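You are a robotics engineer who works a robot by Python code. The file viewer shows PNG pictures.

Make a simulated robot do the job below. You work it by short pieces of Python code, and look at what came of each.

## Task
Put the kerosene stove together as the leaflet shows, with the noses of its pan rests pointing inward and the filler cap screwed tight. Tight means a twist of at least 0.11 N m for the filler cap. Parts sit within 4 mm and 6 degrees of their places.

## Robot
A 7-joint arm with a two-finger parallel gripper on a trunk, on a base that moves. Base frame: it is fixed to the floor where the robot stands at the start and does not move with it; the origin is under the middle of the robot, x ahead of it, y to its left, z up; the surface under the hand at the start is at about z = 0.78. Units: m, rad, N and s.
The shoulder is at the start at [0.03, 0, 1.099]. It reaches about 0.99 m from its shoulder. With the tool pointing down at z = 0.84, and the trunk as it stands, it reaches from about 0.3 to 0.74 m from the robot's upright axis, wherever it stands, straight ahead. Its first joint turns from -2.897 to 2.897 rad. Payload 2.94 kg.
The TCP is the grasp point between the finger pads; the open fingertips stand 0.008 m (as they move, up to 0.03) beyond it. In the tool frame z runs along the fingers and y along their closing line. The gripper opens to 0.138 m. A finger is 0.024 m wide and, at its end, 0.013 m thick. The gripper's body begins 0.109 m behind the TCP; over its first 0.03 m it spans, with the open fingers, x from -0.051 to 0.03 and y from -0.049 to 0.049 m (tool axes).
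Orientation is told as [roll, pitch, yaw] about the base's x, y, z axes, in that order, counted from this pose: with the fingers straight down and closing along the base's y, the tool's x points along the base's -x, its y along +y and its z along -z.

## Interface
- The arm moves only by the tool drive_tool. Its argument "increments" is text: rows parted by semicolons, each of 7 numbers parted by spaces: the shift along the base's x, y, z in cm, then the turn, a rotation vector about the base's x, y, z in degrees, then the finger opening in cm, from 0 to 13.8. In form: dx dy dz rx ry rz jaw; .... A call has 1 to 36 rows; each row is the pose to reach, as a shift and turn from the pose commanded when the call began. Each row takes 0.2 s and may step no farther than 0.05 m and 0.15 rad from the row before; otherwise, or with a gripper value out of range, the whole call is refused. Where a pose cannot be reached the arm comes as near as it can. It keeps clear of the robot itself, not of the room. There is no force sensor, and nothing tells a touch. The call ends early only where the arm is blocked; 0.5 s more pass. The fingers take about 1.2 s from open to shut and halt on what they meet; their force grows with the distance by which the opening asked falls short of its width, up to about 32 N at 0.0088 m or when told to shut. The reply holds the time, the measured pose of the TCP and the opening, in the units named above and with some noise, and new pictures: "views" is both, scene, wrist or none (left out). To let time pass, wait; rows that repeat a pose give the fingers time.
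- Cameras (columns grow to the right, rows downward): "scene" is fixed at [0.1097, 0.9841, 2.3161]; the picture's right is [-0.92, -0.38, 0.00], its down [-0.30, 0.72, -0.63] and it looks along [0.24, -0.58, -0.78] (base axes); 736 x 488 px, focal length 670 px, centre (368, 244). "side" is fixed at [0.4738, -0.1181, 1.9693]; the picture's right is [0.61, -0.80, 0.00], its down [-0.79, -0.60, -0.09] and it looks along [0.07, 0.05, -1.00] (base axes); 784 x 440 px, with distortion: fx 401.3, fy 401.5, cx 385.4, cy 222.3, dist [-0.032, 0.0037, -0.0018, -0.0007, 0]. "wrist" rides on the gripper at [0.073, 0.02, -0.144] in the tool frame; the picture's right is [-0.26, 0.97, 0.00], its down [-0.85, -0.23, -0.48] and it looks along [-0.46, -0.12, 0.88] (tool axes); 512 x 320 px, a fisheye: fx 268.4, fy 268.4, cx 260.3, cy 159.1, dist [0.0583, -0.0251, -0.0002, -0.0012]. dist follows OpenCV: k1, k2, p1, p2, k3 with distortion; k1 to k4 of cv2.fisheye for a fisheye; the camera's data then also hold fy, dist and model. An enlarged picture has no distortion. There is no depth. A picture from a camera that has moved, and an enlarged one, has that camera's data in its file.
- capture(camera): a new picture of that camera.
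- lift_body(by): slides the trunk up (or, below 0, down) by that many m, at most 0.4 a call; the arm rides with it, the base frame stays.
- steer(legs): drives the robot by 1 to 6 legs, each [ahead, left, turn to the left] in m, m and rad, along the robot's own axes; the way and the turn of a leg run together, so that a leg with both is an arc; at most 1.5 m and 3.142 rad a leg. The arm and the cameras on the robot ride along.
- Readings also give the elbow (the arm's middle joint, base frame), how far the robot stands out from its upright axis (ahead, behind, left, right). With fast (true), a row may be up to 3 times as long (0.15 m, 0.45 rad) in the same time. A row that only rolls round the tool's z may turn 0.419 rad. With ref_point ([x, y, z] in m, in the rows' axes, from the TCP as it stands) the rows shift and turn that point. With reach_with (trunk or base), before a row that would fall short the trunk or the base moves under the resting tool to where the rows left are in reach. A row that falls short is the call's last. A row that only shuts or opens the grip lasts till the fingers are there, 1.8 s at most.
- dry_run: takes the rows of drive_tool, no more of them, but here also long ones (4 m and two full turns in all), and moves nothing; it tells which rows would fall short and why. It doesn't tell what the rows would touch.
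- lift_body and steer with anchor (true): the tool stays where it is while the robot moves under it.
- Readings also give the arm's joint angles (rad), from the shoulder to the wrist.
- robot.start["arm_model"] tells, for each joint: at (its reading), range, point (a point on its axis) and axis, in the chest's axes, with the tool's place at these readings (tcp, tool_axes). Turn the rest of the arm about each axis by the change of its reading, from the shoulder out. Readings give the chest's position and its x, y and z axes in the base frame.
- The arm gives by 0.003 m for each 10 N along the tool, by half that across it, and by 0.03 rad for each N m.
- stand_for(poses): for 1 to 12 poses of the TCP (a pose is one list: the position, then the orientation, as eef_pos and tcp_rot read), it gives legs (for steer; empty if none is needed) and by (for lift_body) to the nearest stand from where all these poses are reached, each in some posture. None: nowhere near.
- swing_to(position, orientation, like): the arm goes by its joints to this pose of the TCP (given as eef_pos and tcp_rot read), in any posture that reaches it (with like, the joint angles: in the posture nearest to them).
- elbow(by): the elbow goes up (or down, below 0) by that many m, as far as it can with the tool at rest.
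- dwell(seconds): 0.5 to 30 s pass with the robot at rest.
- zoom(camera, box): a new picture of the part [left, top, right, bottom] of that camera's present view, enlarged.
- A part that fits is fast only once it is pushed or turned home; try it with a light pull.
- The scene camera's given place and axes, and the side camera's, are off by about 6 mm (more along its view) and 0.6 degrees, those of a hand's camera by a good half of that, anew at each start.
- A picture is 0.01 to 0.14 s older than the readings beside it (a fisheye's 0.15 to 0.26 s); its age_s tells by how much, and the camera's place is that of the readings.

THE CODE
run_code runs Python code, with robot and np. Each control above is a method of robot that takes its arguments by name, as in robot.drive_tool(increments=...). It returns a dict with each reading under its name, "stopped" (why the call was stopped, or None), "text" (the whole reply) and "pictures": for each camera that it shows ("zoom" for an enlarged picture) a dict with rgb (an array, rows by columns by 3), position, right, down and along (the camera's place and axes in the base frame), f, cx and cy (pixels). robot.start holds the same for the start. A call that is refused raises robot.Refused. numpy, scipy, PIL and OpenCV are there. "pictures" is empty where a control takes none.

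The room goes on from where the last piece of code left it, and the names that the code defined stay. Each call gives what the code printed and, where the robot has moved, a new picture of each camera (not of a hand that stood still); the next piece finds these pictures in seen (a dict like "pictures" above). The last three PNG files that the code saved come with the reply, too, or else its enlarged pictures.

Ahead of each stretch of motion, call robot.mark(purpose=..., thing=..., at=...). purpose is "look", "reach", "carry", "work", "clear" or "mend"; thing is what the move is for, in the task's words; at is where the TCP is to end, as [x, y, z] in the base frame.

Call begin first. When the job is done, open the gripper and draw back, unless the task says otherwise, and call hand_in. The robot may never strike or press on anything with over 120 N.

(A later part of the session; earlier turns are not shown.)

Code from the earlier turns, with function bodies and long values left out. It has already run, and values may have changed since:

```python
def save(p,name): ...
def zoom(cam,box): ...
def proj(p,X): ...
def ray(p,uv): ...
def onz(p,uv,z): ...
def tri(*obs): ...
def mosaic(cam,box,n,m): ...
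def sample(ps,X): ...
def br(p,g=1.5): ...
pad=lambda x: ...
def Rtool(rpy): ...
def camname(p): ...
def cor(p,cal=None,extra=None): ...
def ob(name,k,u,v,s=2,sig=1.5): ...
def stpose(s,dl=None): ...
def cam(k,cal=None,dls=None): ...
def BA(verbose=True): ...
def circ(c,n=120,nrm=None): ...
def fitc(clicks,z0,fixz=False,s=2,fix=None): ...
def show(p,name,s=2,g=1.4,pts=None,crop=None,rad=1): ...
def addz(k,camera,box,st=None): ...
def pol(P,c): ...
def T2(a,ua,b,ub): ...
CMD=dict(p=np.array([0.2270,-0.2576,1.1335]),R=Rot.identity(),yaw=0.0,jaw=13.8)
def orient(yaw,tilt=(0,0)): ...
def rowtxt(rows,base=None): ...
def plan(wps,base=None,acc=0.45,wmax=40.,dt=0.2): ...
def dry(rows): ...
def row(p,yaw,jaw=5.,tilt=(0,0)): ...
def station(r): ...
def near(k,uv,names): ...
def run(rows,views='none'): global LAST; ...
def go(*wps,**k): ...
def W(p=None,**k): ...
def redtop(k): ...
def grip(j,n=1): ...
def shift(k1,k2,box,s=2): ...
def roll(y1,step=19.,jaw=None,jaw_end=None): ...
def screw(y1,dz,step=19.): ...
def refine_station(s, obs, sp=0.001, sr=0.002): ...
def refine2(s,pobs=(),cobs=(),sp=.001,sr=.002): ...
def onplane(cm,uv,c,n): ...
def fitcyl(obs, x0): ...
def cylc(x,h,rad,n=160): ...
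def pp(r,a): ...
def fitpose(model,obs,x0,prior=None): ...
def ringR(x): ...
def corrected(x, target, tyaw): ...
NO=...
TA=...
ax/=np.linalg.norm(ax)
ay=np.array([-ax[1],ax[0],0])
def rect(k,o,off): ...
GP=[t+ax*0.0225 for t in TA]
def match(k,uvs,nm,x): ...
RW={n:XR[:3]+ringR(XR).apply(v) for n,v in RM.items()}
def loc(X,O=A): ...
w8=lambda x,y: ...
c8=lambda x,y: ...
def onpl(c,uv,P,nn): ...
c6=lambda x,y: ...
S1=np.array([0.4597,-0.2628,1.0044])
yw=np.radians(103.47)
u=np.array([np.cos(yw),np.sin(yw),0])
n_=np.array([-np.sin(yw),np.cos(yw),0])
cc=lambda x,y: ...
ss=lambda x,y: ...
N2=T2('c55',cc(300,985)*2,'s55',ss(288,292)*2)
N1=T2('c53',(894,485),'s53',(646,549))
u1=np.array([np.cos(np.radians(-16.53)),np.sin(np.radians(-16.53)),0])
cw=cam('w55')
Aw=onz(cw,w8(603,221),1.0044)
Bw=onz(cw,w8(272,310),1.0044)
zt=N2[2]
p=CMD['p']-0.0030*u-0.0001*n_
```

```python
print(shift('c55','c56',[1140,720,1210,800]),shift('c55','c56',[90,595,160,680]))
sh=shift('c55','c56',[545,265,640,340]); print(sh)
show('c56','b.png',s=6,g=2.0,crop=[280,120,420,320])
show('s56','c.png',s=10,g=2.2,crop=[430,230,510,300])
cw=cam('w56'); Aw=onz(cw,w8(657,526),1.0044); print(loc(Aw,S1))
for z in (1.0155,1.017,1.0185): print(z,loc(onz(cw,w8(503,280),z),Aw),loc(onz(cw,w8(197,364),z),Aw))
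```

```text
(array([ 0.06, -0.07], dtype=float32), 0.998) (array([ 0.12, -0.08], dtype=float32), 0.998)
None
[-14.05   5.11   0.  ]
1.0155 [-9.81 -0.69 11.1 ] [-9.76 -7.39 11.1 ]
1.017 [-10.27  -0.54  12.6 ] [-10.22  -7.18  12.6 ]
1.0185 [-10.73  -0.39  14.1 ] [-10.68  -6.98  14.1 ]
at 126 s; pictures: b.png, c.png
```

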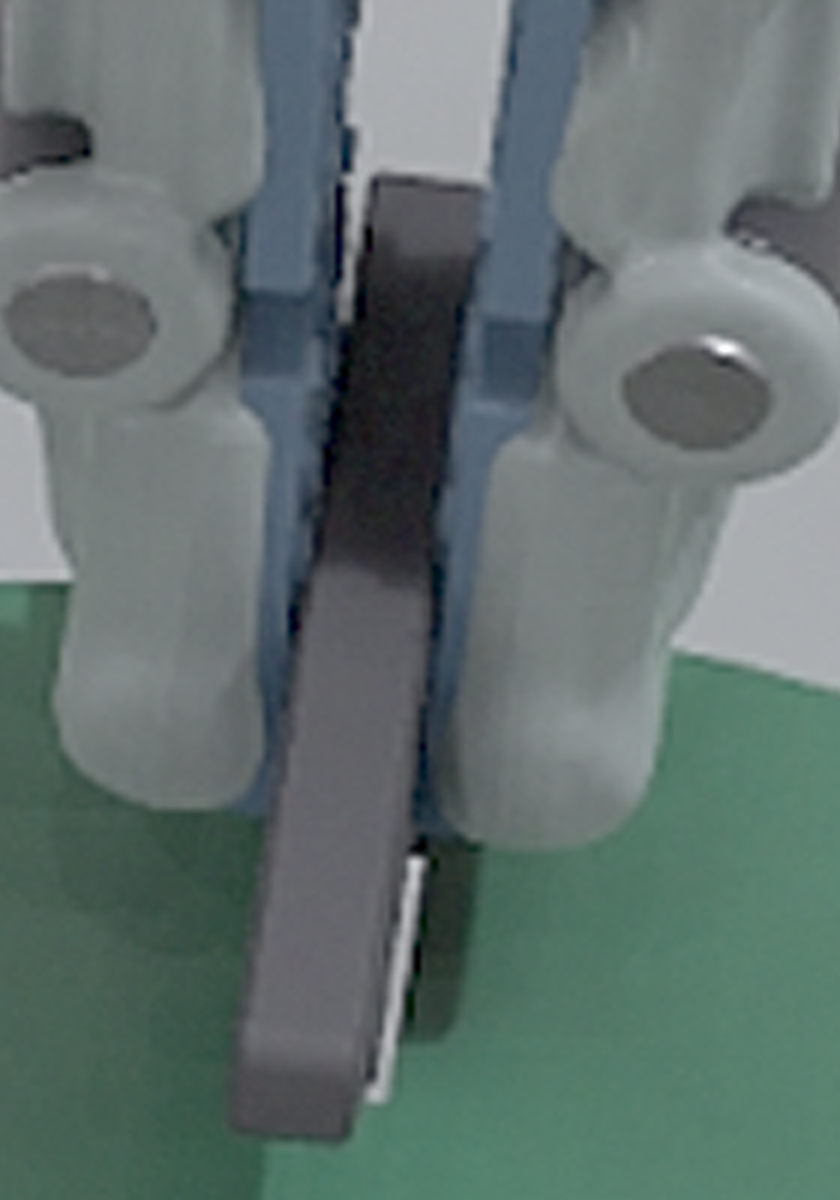

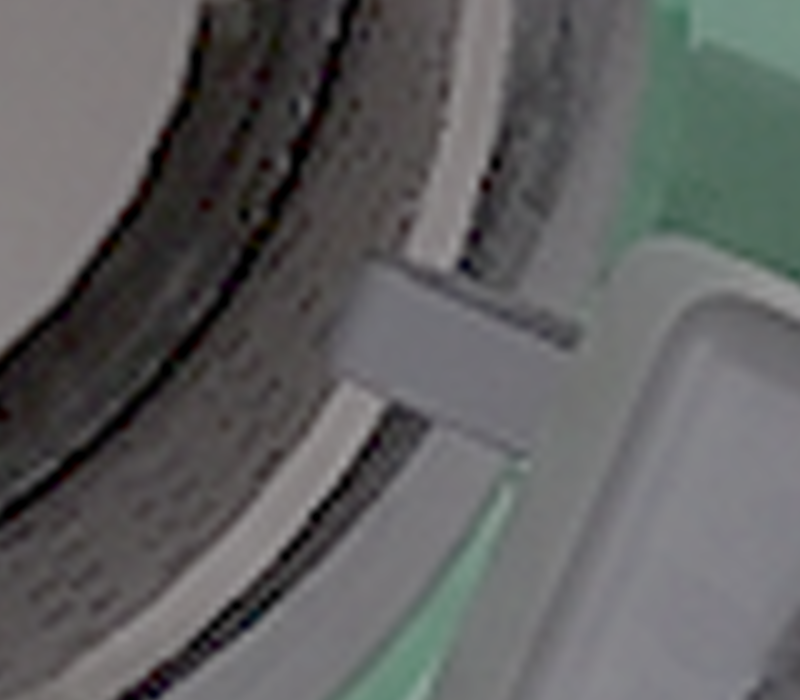

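```python
p=CMD['p']+0.0006*u
r=go(W([p[0],p[1],1.0338],v=0.02))
addz('w57','wrist',[200,70,320,190]); addz('c57','scene',[395,150,465,210]); addz('s57','side',[345,232,450,335])
show('w57','a.png'); show('c57','b.png'); show('s57','c.png',s=10,g=2.2,crop=[430,230,510,300])
```

```text
st 57 t 127.3 pos [0.4599, -0.2654, 1.0362] err mm [-0.5 -0.3  2.4] rot err [ 0.0017 -0.0027 -0.0039] w 0.0069 
  q [0.11, 0.271, -0.712, 1.847, 0.201, 1.098, -2.7] elbow [0.2521, -0.0142, 1.4387] chest [0.1018, 0.0192, 1.0991]
at 127 s; pictures: scene, wrist, side, a.png, b.png, c.png
```

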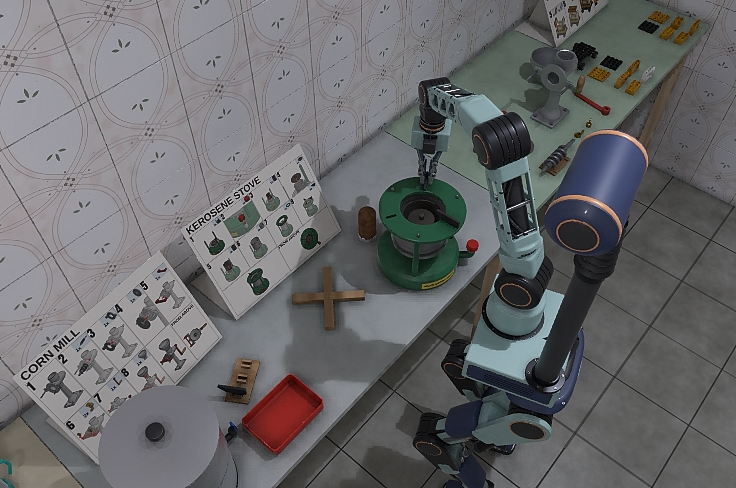

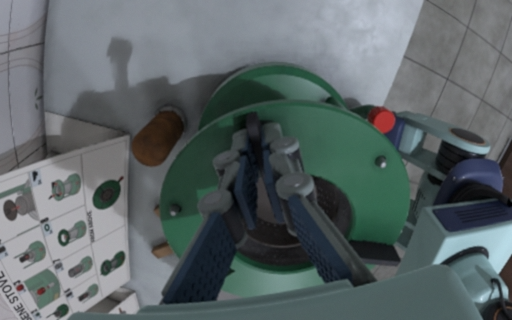

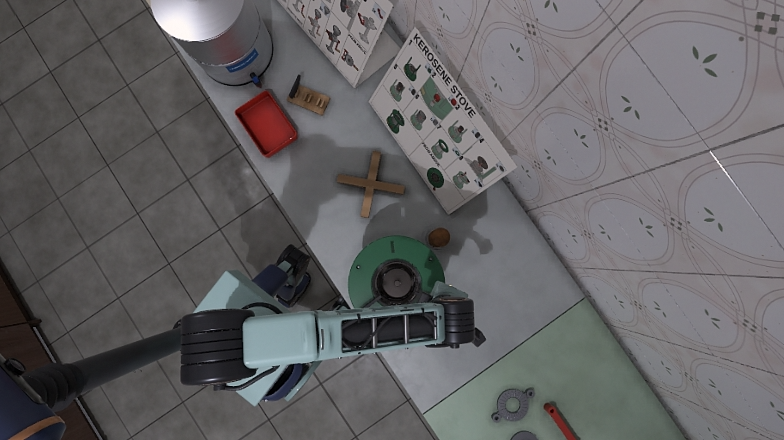

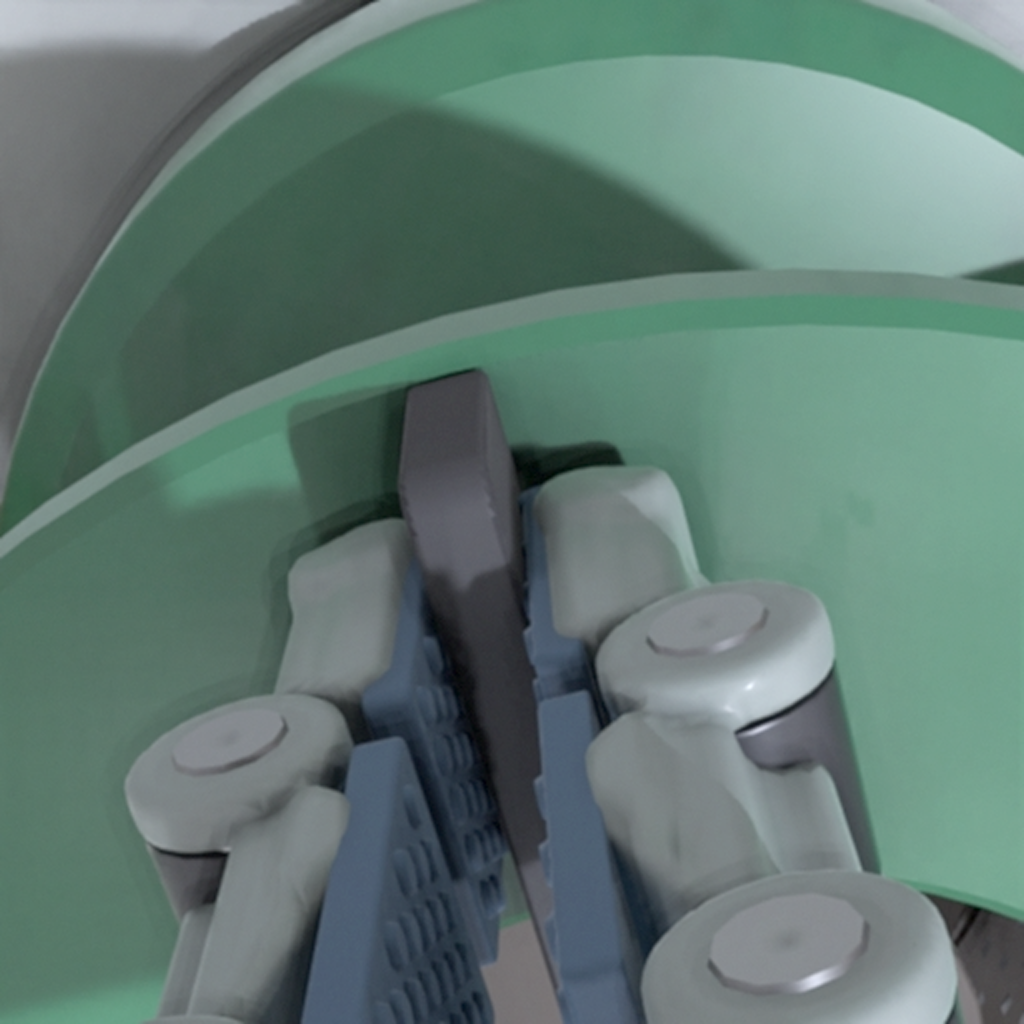

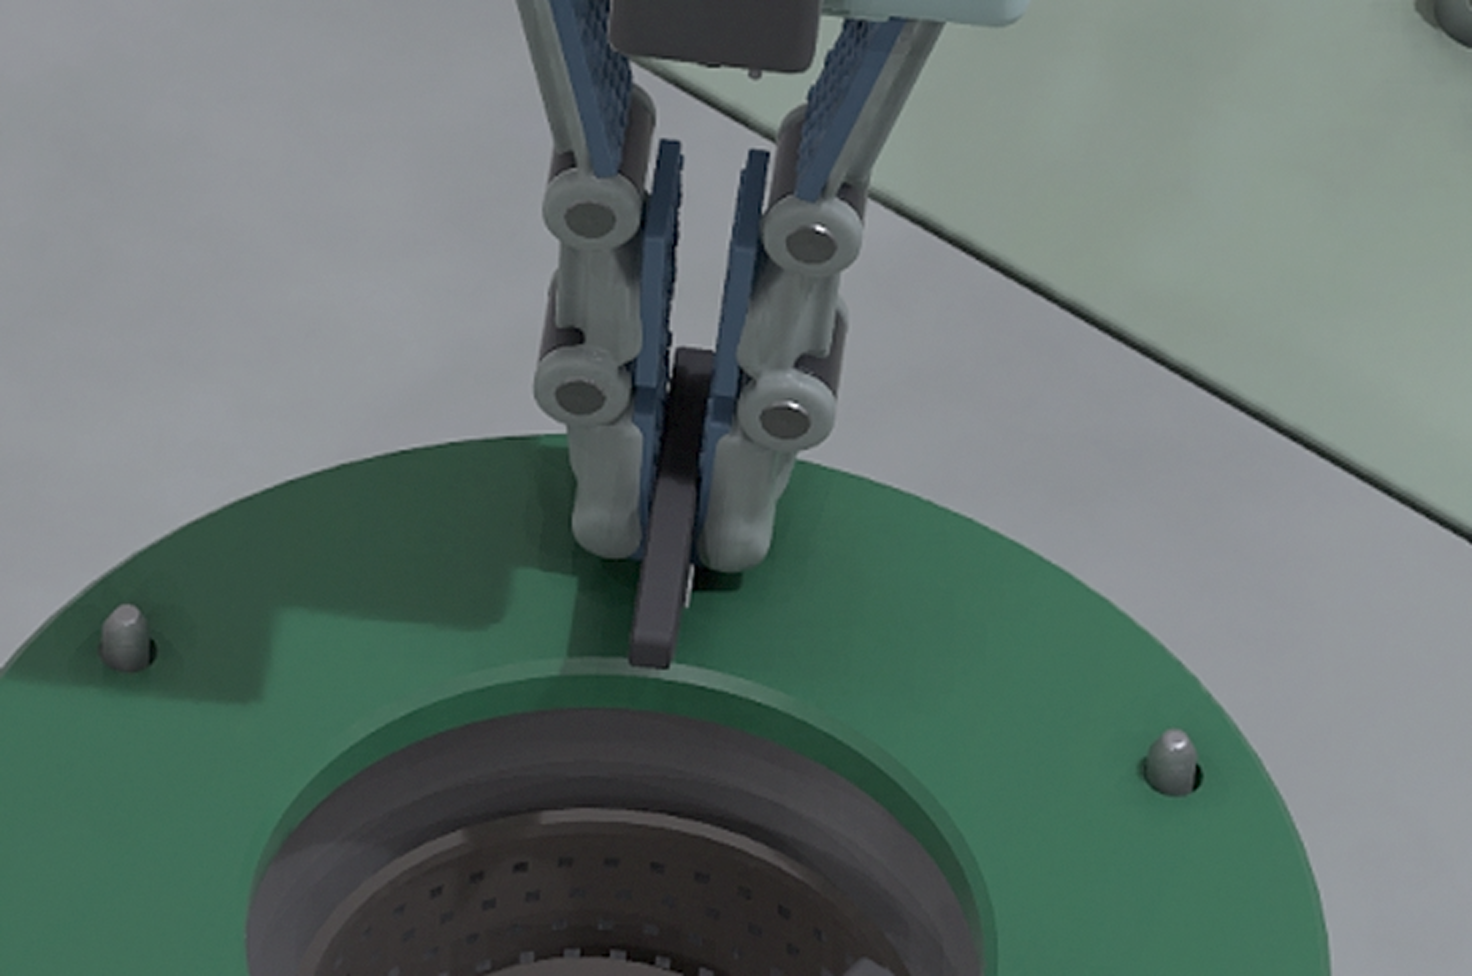

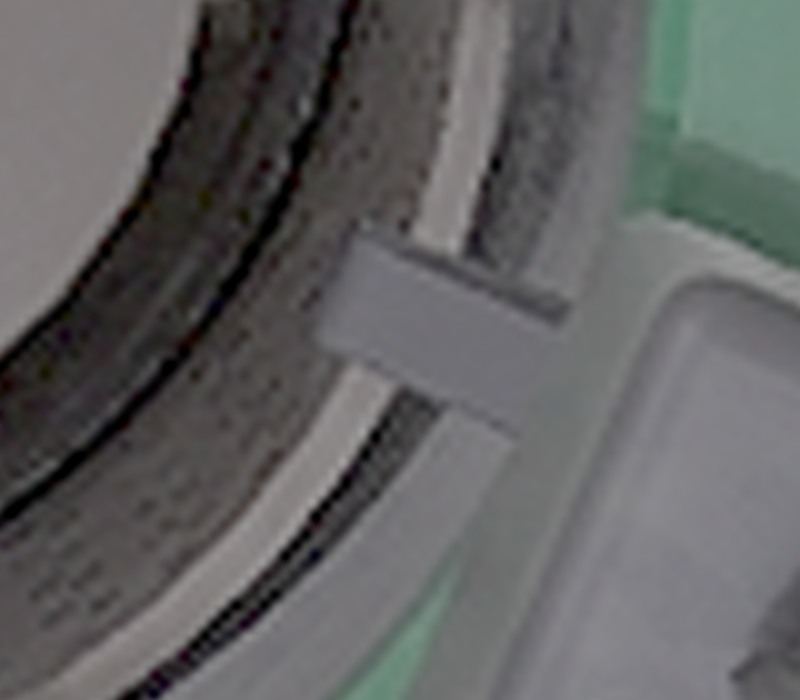

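```python
N=T2('c57',(652,642),'s57',ss(340,280)*2)
p=CMD['p'].copy()
g3=GP[2]+np.array([0,-0.001,0])-0.0018*ax-0.0004*ay
rows1=[(p,CMD['yaw'],2.2,(0,0))]
b=dict(CMD); b.update(jaw=2.2)
rows2=plan([W([p[0],p[1],1.105],v=0.10,r=0.025),W([0.54,0.0,1.105],yaw=65,r=0.08),W([g3[0],g3[1],0.99],yaw=14.46,r=0.06),W([g3[0],g3[1],0.868],v=0.12)],base=b)
print(len(rows2)); r=dry(rows1+rows2); print(r['text'][:300])
if 'every row' in r['text'] and N[2]<1.0285:
    robot.mark(purpose='clear',thing='pan rest 2',at=[float(p[0]),float(p[1]),1.08])
    r=run(rows1)
    robot.mark(purpose='reach',thing='pan rest 3',at=[float(g3[0]),float(g3[1]),0.8345])
    r=run(rows2)
    addz('w59','wrist',[190,60,340,210]); addz('c59','scene',[370,165,475,255]); addz('s59','side',[345,232,450,335])
    show('w59','a.png',pts=[(np.array(TA),(255,0,0)),(np.array(NO),(0,255,0))],rad=2); show('c59','b.png'); show('s59','c.png')
```

```text
[ 0.4495 -0.2185  1.0273] [0.0003 0.0003]
26
every row is in reach
every row is in reach
st 58 t 128.1 pos [0.4605, -0.2664, 1.034] err mm [ 0.1 -1.3  0.2] rot err [ 0.0005 -0.0019  0.0011] w 0.0222 
  q [0.11, 0.272, -0.712, 1.852, 0.202, 1.091, -2.702] elbow [0.2505, -0.0151, 1.4374] chest [0.1021, 0.0191, 1.0989]
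st 59 t 133.7 pos [0.7012, 0.4005, 0.8657] err mm [ 0.7 -1.1 -2.3] rot err [-0.0019 -0.0005  0.0066] w 0.0222 
  q [-0.716, 1.161, -0.351, 0.756, 0.333, 1.264, 0.209] elbow [0.4007, 0.2366, 1.2159] chest [0.1022, 0.019, 1.0989]
at 134 s; pictures: scene, wrist, side, a.png, b.png, c.png
```

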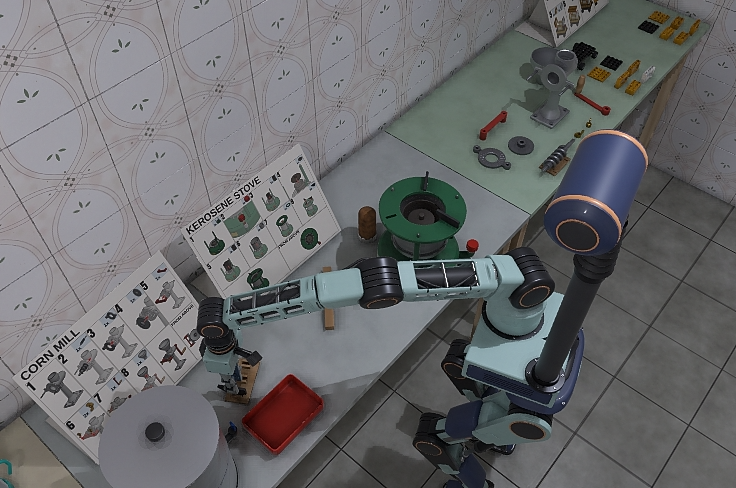

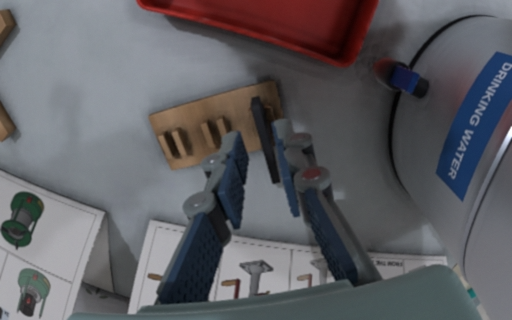

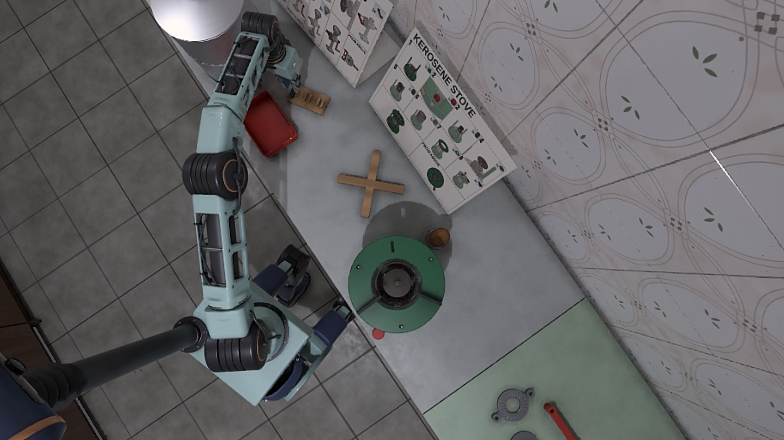

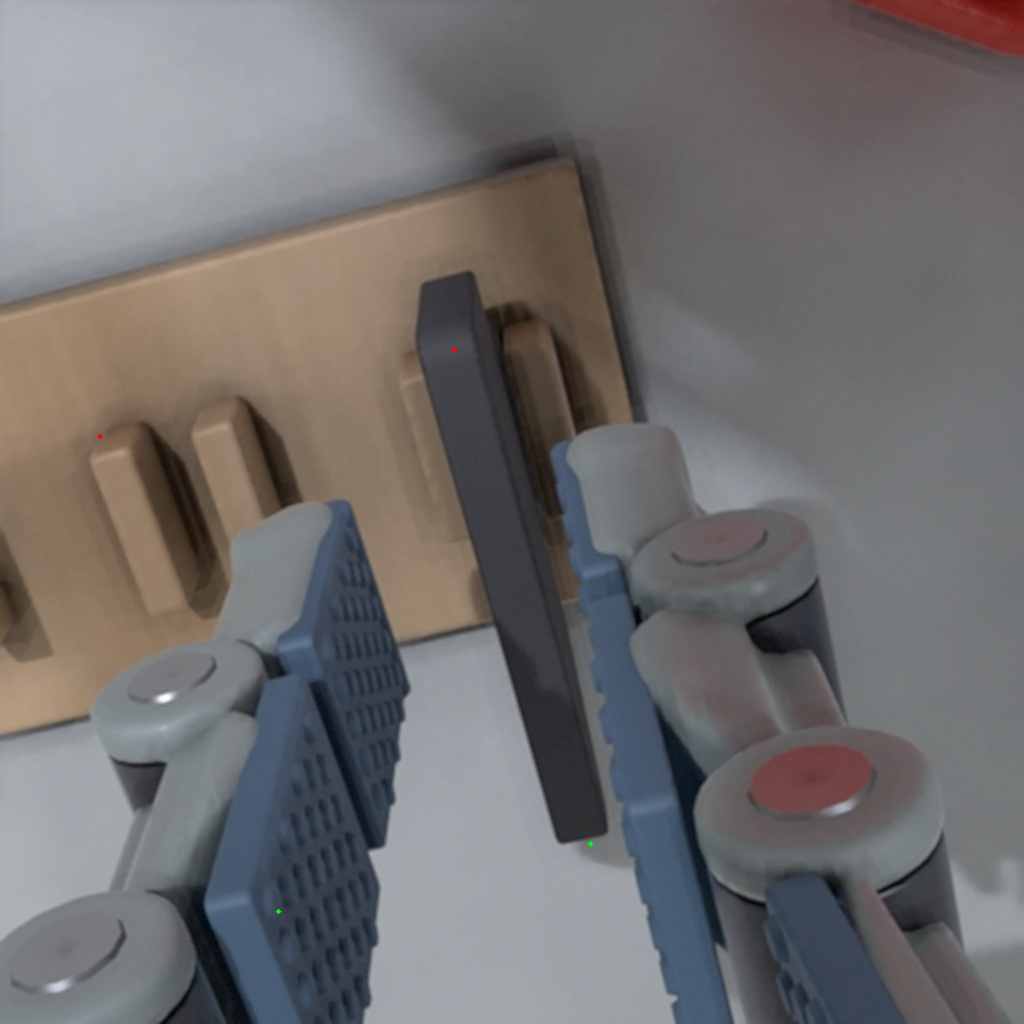

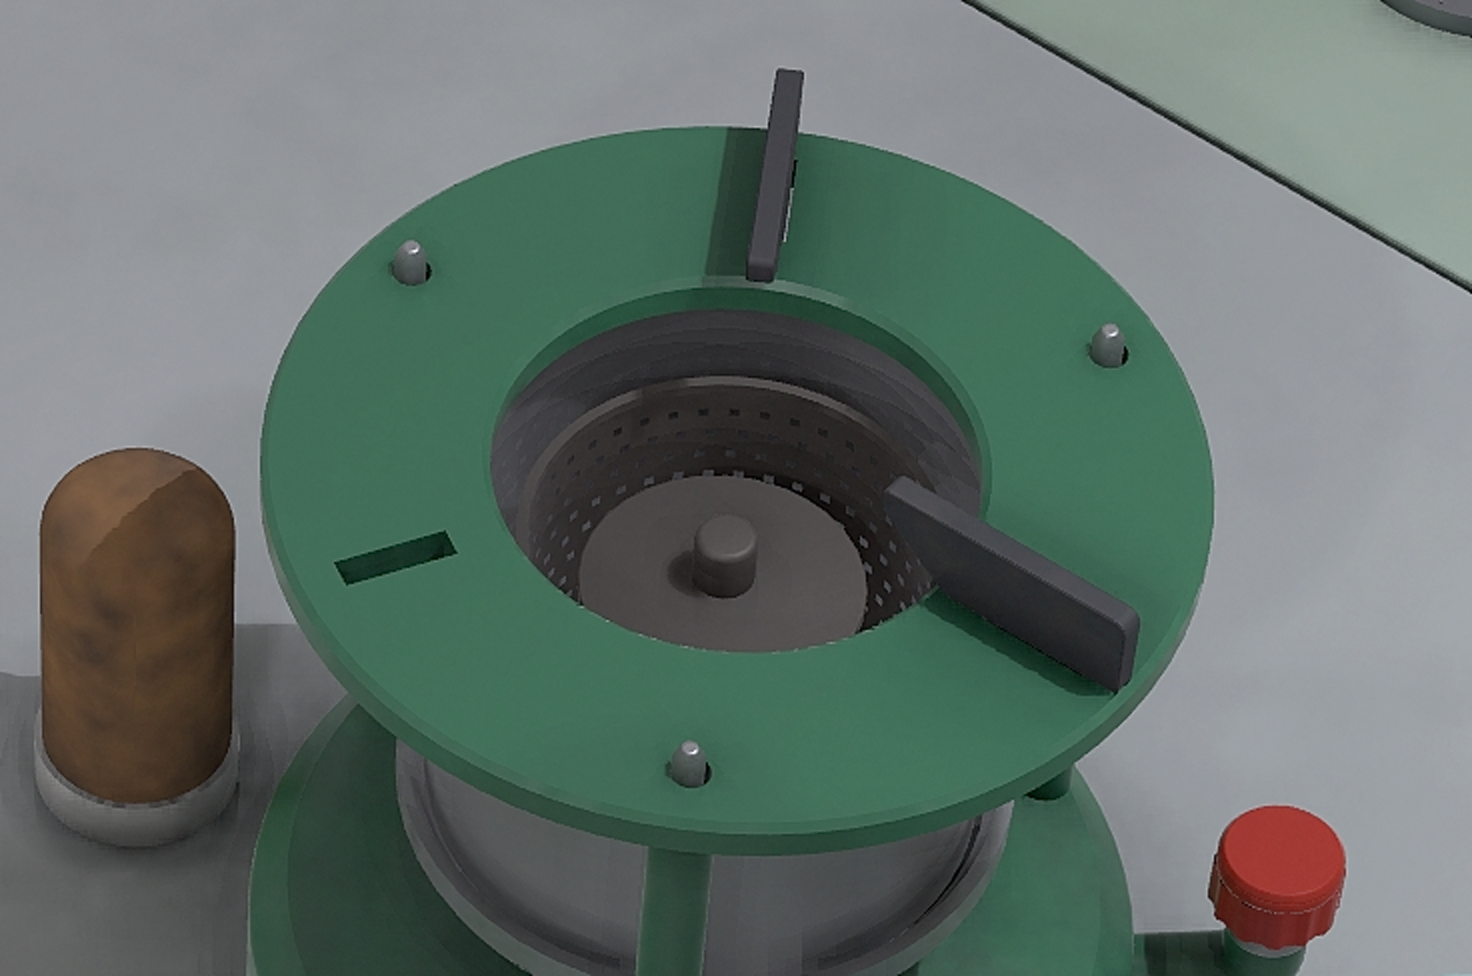

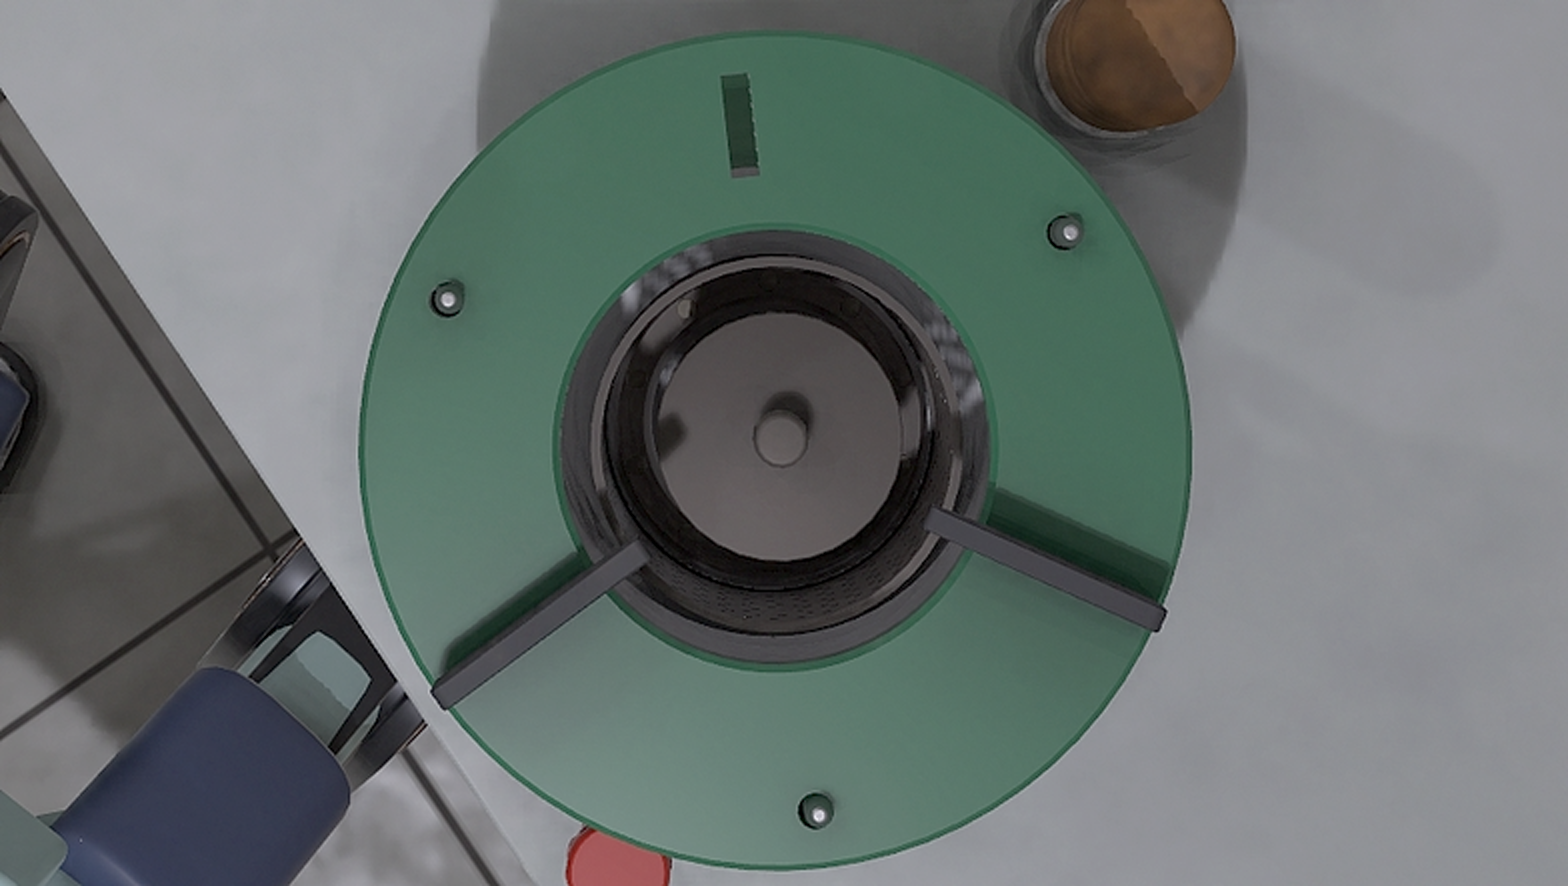

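```python
cw=cam('w59'); P,R=stpose(59)
tb=[onz(cw,np.array(a)/2,0.8007) for a in [(420,284),(472,271)]]
no=[onz(cw,np.array(a)/2,0.8235) for a in [(558,843),(607,833)]]
for X in tb+no: print(np.round([(X-P)@ax*1e3,(X-P)@ay*1e3,(X-P)[2]*1e3],2), np.round([(X-CMD['p'])@ax*1e3,(X-CMD['p'])@ay*1e3],2))
s3c=[onz(cam('c59'),np.array(a)/2,1.0044) for a in [(334,563),(346,586),(458,552),(446,530)]]
s3s=[onz(cam('s59'),np.array(a)/2,1.0044) for a in [(720,75),(748,73),(760,176),(732,179)]]
print(np.mean(s3c,0),np.mean(s3s,0))
for s in (s3c,s3s): 
    s=np.array(s); d=(s[2]+s[3]-s[0]-s[1]); print(np.degrees(np.arctan2(d[1],d[0])))
```

```text
[-23.29  -1.43 -65.  ] [-22.9   -2.66]
[-23.22   5.16 -65.  ] [-22.83   3.93]
[ 45.85  -1.5  -42.2 ] [46.24 -2.72]
[ 45.95   4.98 -42.2 ] [46.35  3.75]
[ 0.5036 -0.114   1.0044] [ 0.5035 -0.1138  1.0044]
-135.60905318951407
-136.0477472324316
at 134 s; pictures: none, as the robot has not moved
```

```python
g=CMD['p']+0.0012*ay; g[2]=0.8358
S3=np.array([0.5035,-0.1139,1.0044]); Y3=-136.3
u=np.array([np.cos(np.radians(Y3)),np.sin(np.radians(Y3)),0]); n_=np.array([-u[1],u[0],0])
h=S3-0.0007*u
rowsA=plan([W(g,v=0.06)]); rowsA.append((g,CMD['yaw'],0.0,(0,0)))
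b=dict(CMD); b.update(p=g,jaw=0.0)
rowsB=plan([W([g[0],g[1],0.865],v=0.05,r=0.005),W([g[0],g[1]-0.01,0.97],r=0.05),W([0.58,0.10,1.10],yaw=-70,r=0.08),W([h[0],h[1],1.10],yaw=Y3,r=0.025),W([h[0],h[1],1.058],v=0.08)],base=b)
print(len(rowsA),len(rowsB)); r=dry(rowsA+rowsB); print(r['text'][:300])
if 'every row' in r['text']:
    r=run(rowsA)
    if 0.0055<r['gripper_width']<0.008:
        robot.mark(purpose='carry',thing='pan rest 3',at=[float(S3[0]),float(S3[1]),1.037])
        r=run(rowsB)
        addz('w61','wrist',[200,70,320,190]); addz('c61','scene',[365,180,435,240]); addz('s61','side',[345,232,450,335])
        show('w61','a.png'); show('c61','b.png'); show('s61','c.png')
```

```text
4 28
every row is in reach
every row is in reach
st 60 t 135.4 pos [0.7024, 0.4006, 0.8336] err mm [ 2.2 -2.2 -2.2] rot err [ 0.001  -0.0039 -0.0054] w 0.0067 
  q [-0.716, 1.203, -0.342, 0.763, 0.337, 1.213, 0.218] elbow [0.4051, 0.2392, 1.197] chest [0.1022, 0.019, 1.0989]
st 61 t 141.4 pos [0.5042, -0.1134, 1.0592] err mm [0.2 0.  1.2] rot err [-0.0056  0.0044  0.0019] w 0.0067 
  q [-0.756, 0.23, -1.236, 1.937, 0.234, 1.141, 1.806] elbow [0.2223, 0.0615, 1.447] chest [0.1039, 0.0201, 1.0995]
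at 141 s; pictures: scene, wrist, side, a.png, b.png, c.png
```

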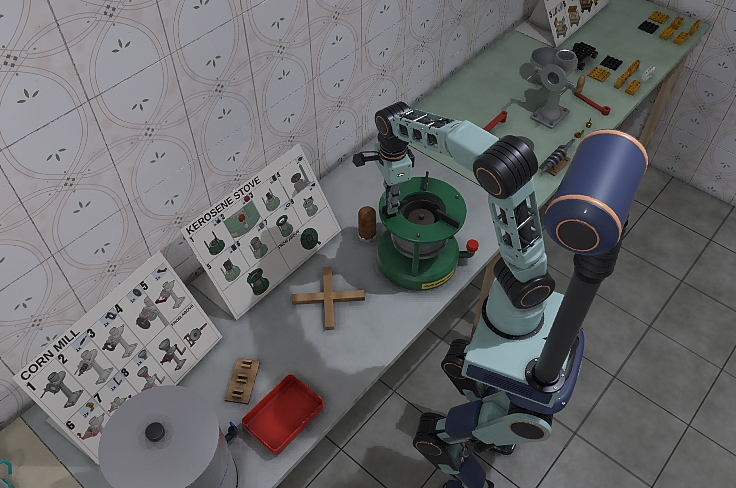

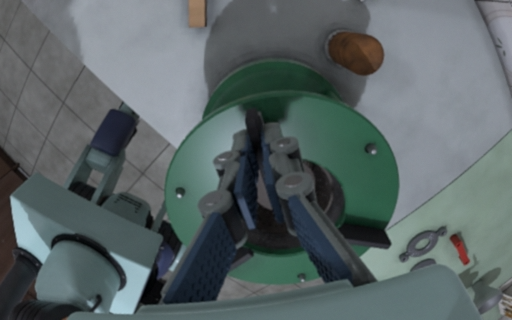

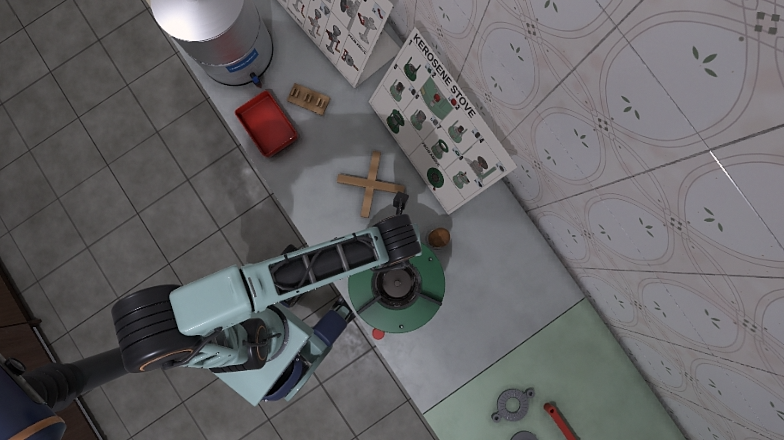

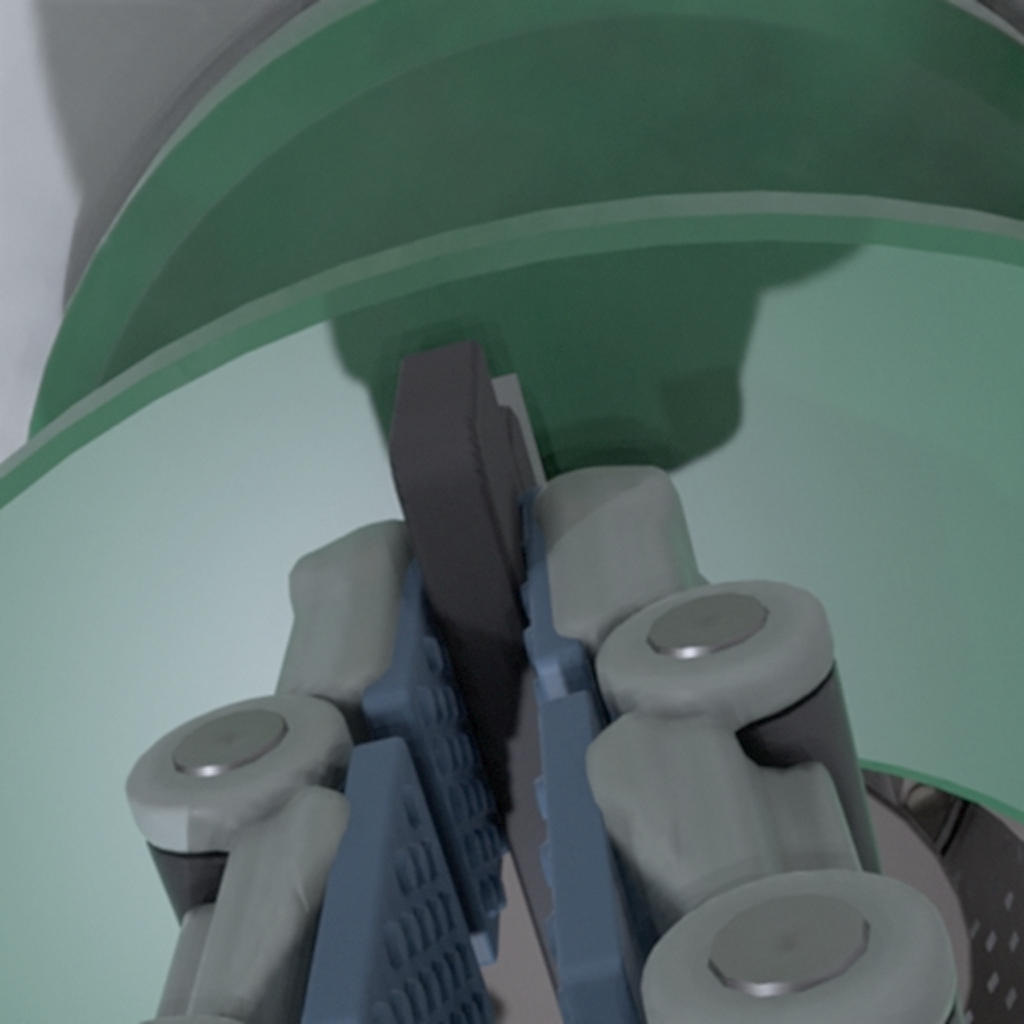

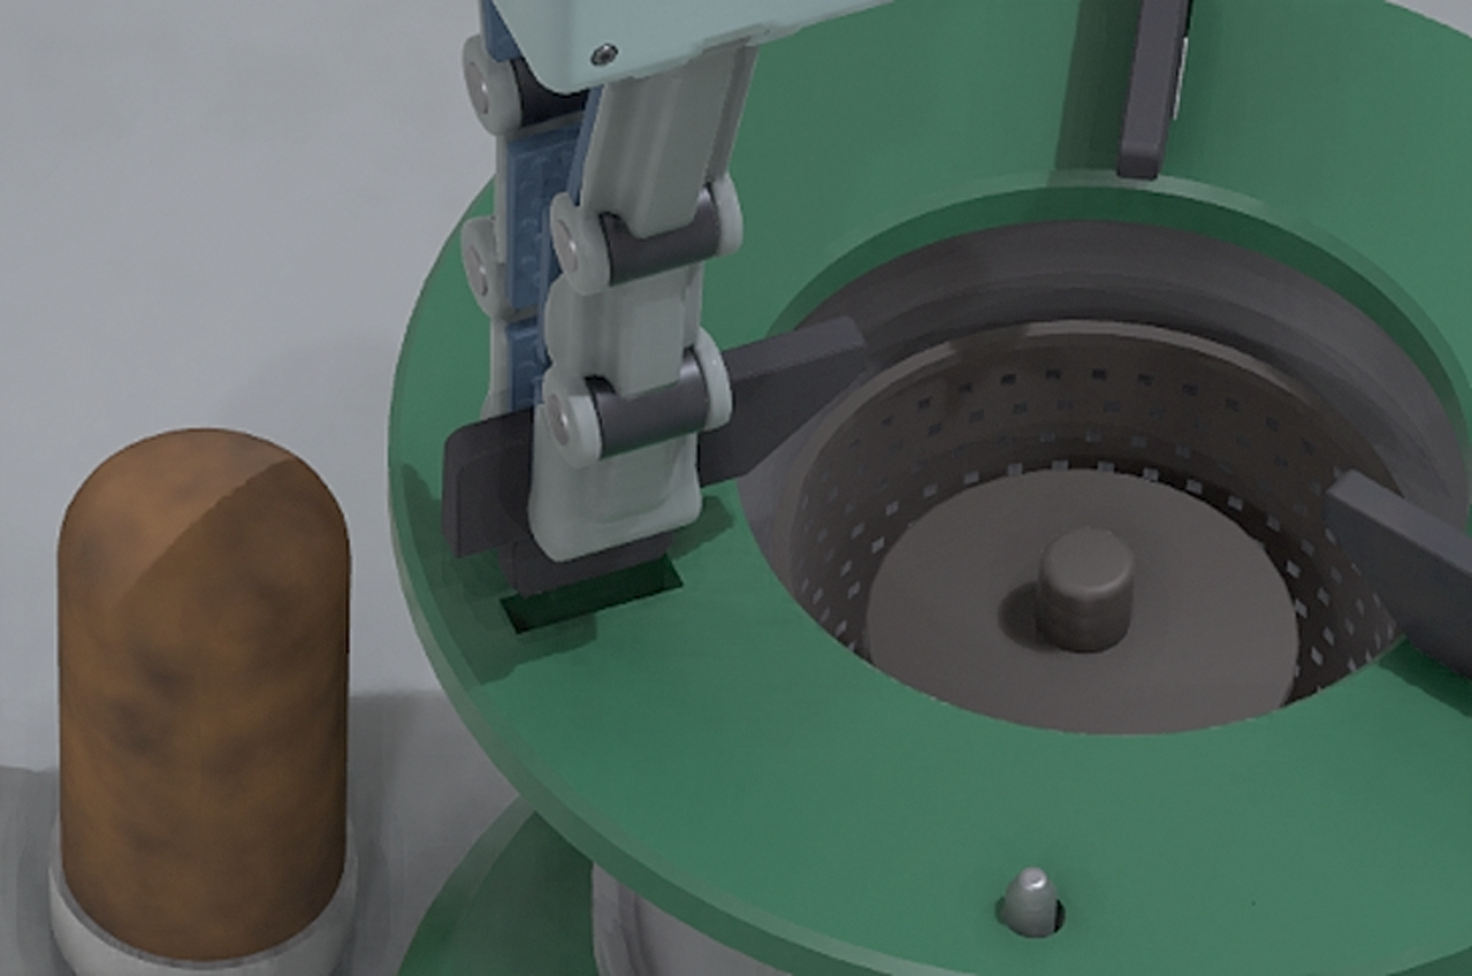

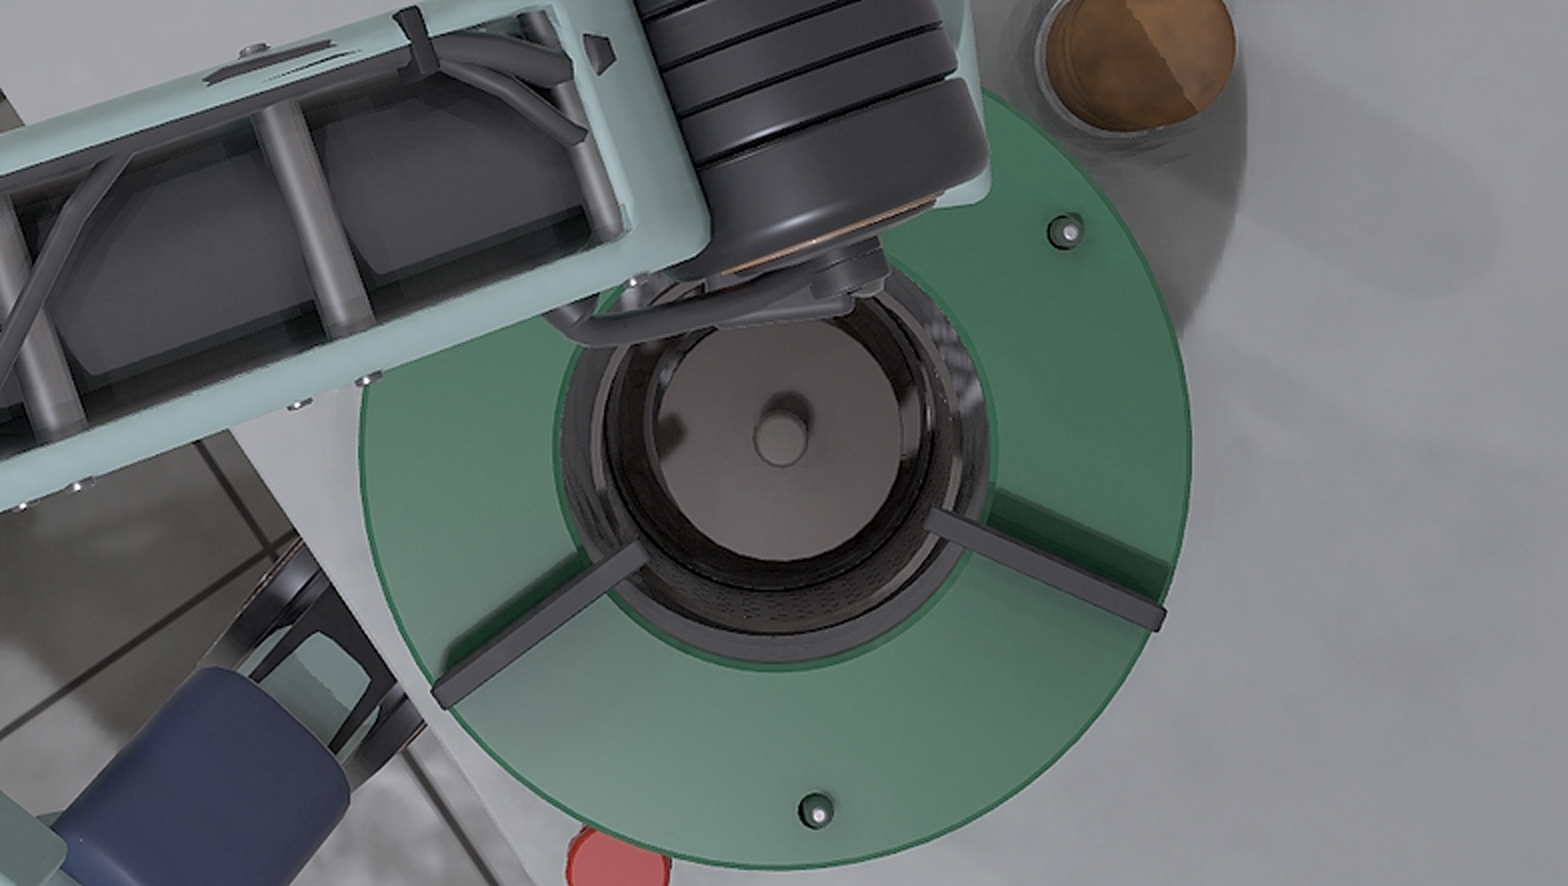

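```python
show('w61','a.png',s=8,g=2.0,crop=[180,150,300,270])
show('c61','b.png',s=8,g=2.6,crop=[210,220,370,330])
```

```text
at 141 s; pictures: a.png, b.png
```

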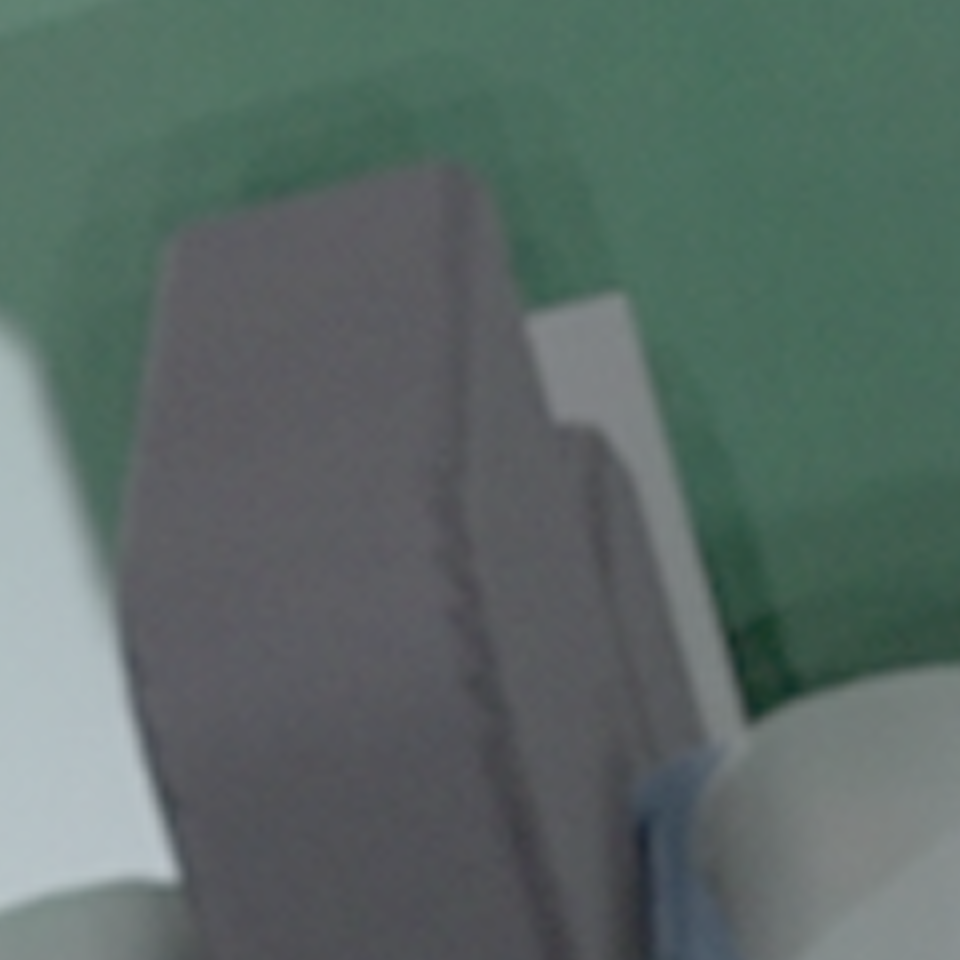

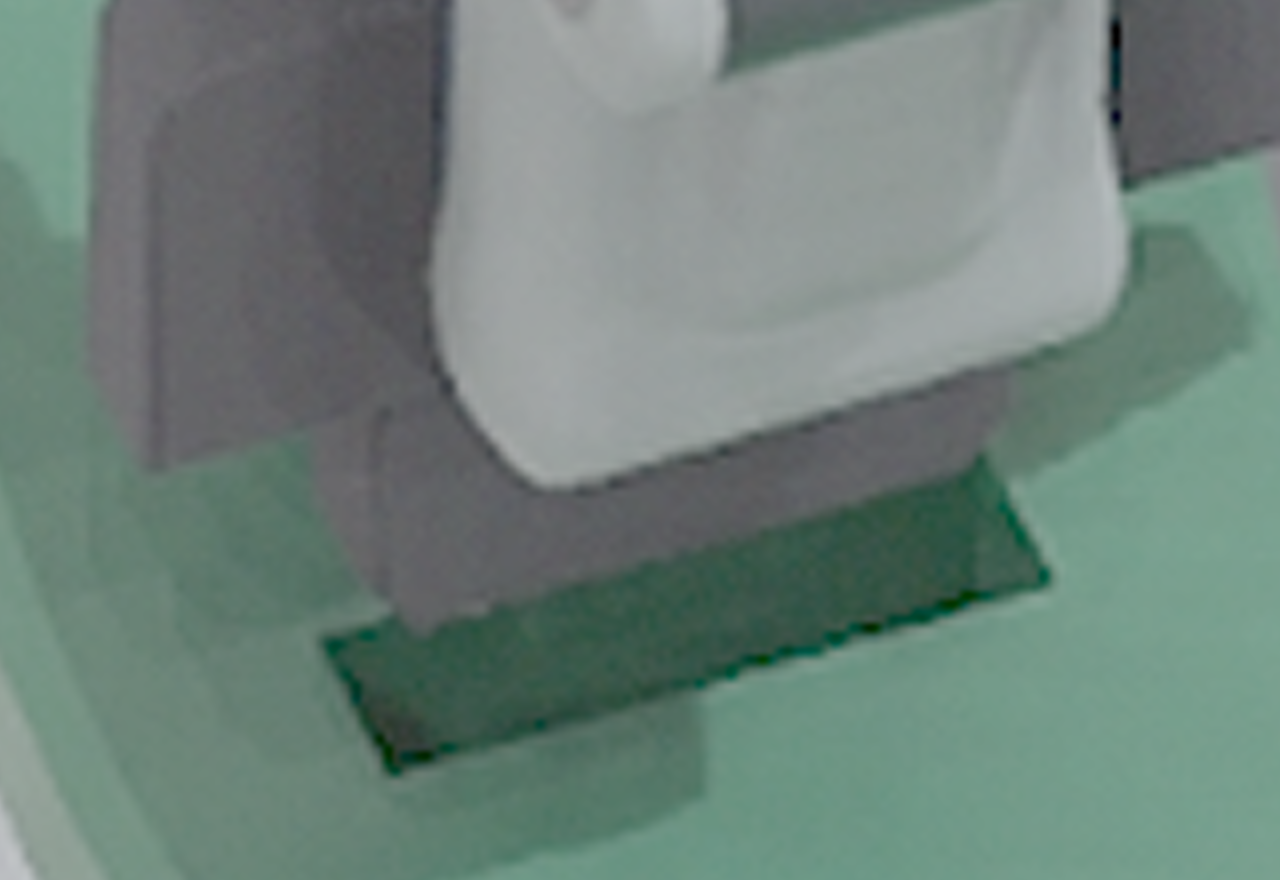

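```python
c8=lambda x,y:np.array([210+x/8,220+y/8])
A=T2('w61',w8(625,290)*2,'c61',c8(316,640)*2)
C1=T2('w61',w8(474,153)*2,'c61',c8(86,375)*2); C2=T2('w61',w8(166,238)*2,'c61',c8(152,475)*2)
print(loc(C1,A),loc(C2,A))
for nm,p in dict(s_out_p=(316,640),s_out_m=(393,778),s_in_m=(1055,585),s_in_p=(982,452)).items(): print(nm,loc(onz(cam('c61'),c8(*p),A[2]),A))
for nm,p in dict(tab_bot_out=(420,637),tab_top_out=(378,408),tab_bot_in=(978,455),tab_cham_in=(1012,395),bl=(1270,150)).items(): print(nm,loc(onpl(cam('c61'),c8(*p),C2,n_),A))
print('slot edge wrist',loc(onz(cam('w61'),w8(748,722),A[2]),A), 'tab edge',loc(onz(cam('w61'),w8(708,745),C1[2]-0.0142),A),loc(onz(cam('w61'),w8(632,480),C1[2]-0.0142),A))
```

```text
[ 0.5166 -0.1069  1.0044] [0.0003 0.0003]
[ 0.5238 -0.0992  1.0252] [0.0004 0.0004]
[ 0.5192 -0.0944  1.0261] [0.0002 0.0002]
[-10.46  -0.57  20.76] [-10.48  -7.21  21.67]
s_out_p [-0.27 -0.05  0.  ]
s_out_m [-0.14 -7.99  0.  ]
s_in_m [28.59 -7.9   0.  ]
s_in_p [28.59 -0.25  0.  ]
tab_bot_out [ 1.15 -7.21  7.17]
tab_top_out [-1.03 -7.21 21.75]
tab_bot_in [25.21 -7.21  8.46]
tab_cham_in [26.57 -7.21 11.52]
bl [37.3  -7.21 21.88]
slot edge wrist [11.48  0.06  0.  ] tab edge [ 9.32 -0.45  6.56] [ 2.59 -0.49  6.56]
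at 141 s; pictures: none, as the robot has not moved
```

```python
p=CMD['p']+0.0012*u
r=go(W([p[0],p[1],1.0545],v=0.015,r=0.002),W([p[0],p[1],1.0465],v=0.015))
addz('w62','wrist',[200,70,320,190]); addz('c62','scene',[365,180,435,240])
show('w62','a.png',s=8,g=2.0,crop=[180,150,300,270]); show('c62','b.png',s=8,g=2.6,crop=[210,220,370,330])
```

```text
st 62 t 142.5 pos [0.5023, -0.1143, 1.0451] err mm [-0.8 -0.1 -1.4] rot err [-0.0015 -0.0028  0.0039] w 0.0067 
  q [-0.744, 0.234, -1.227, 1.972, 0.248, 1.098, 1.789] elbow [0.2232, 0.0569, 1.4449] chest [0.1039, 0.0199, 1.0995]
at 143 s; pictures: scene, wrist, side, a.png, b.png
```

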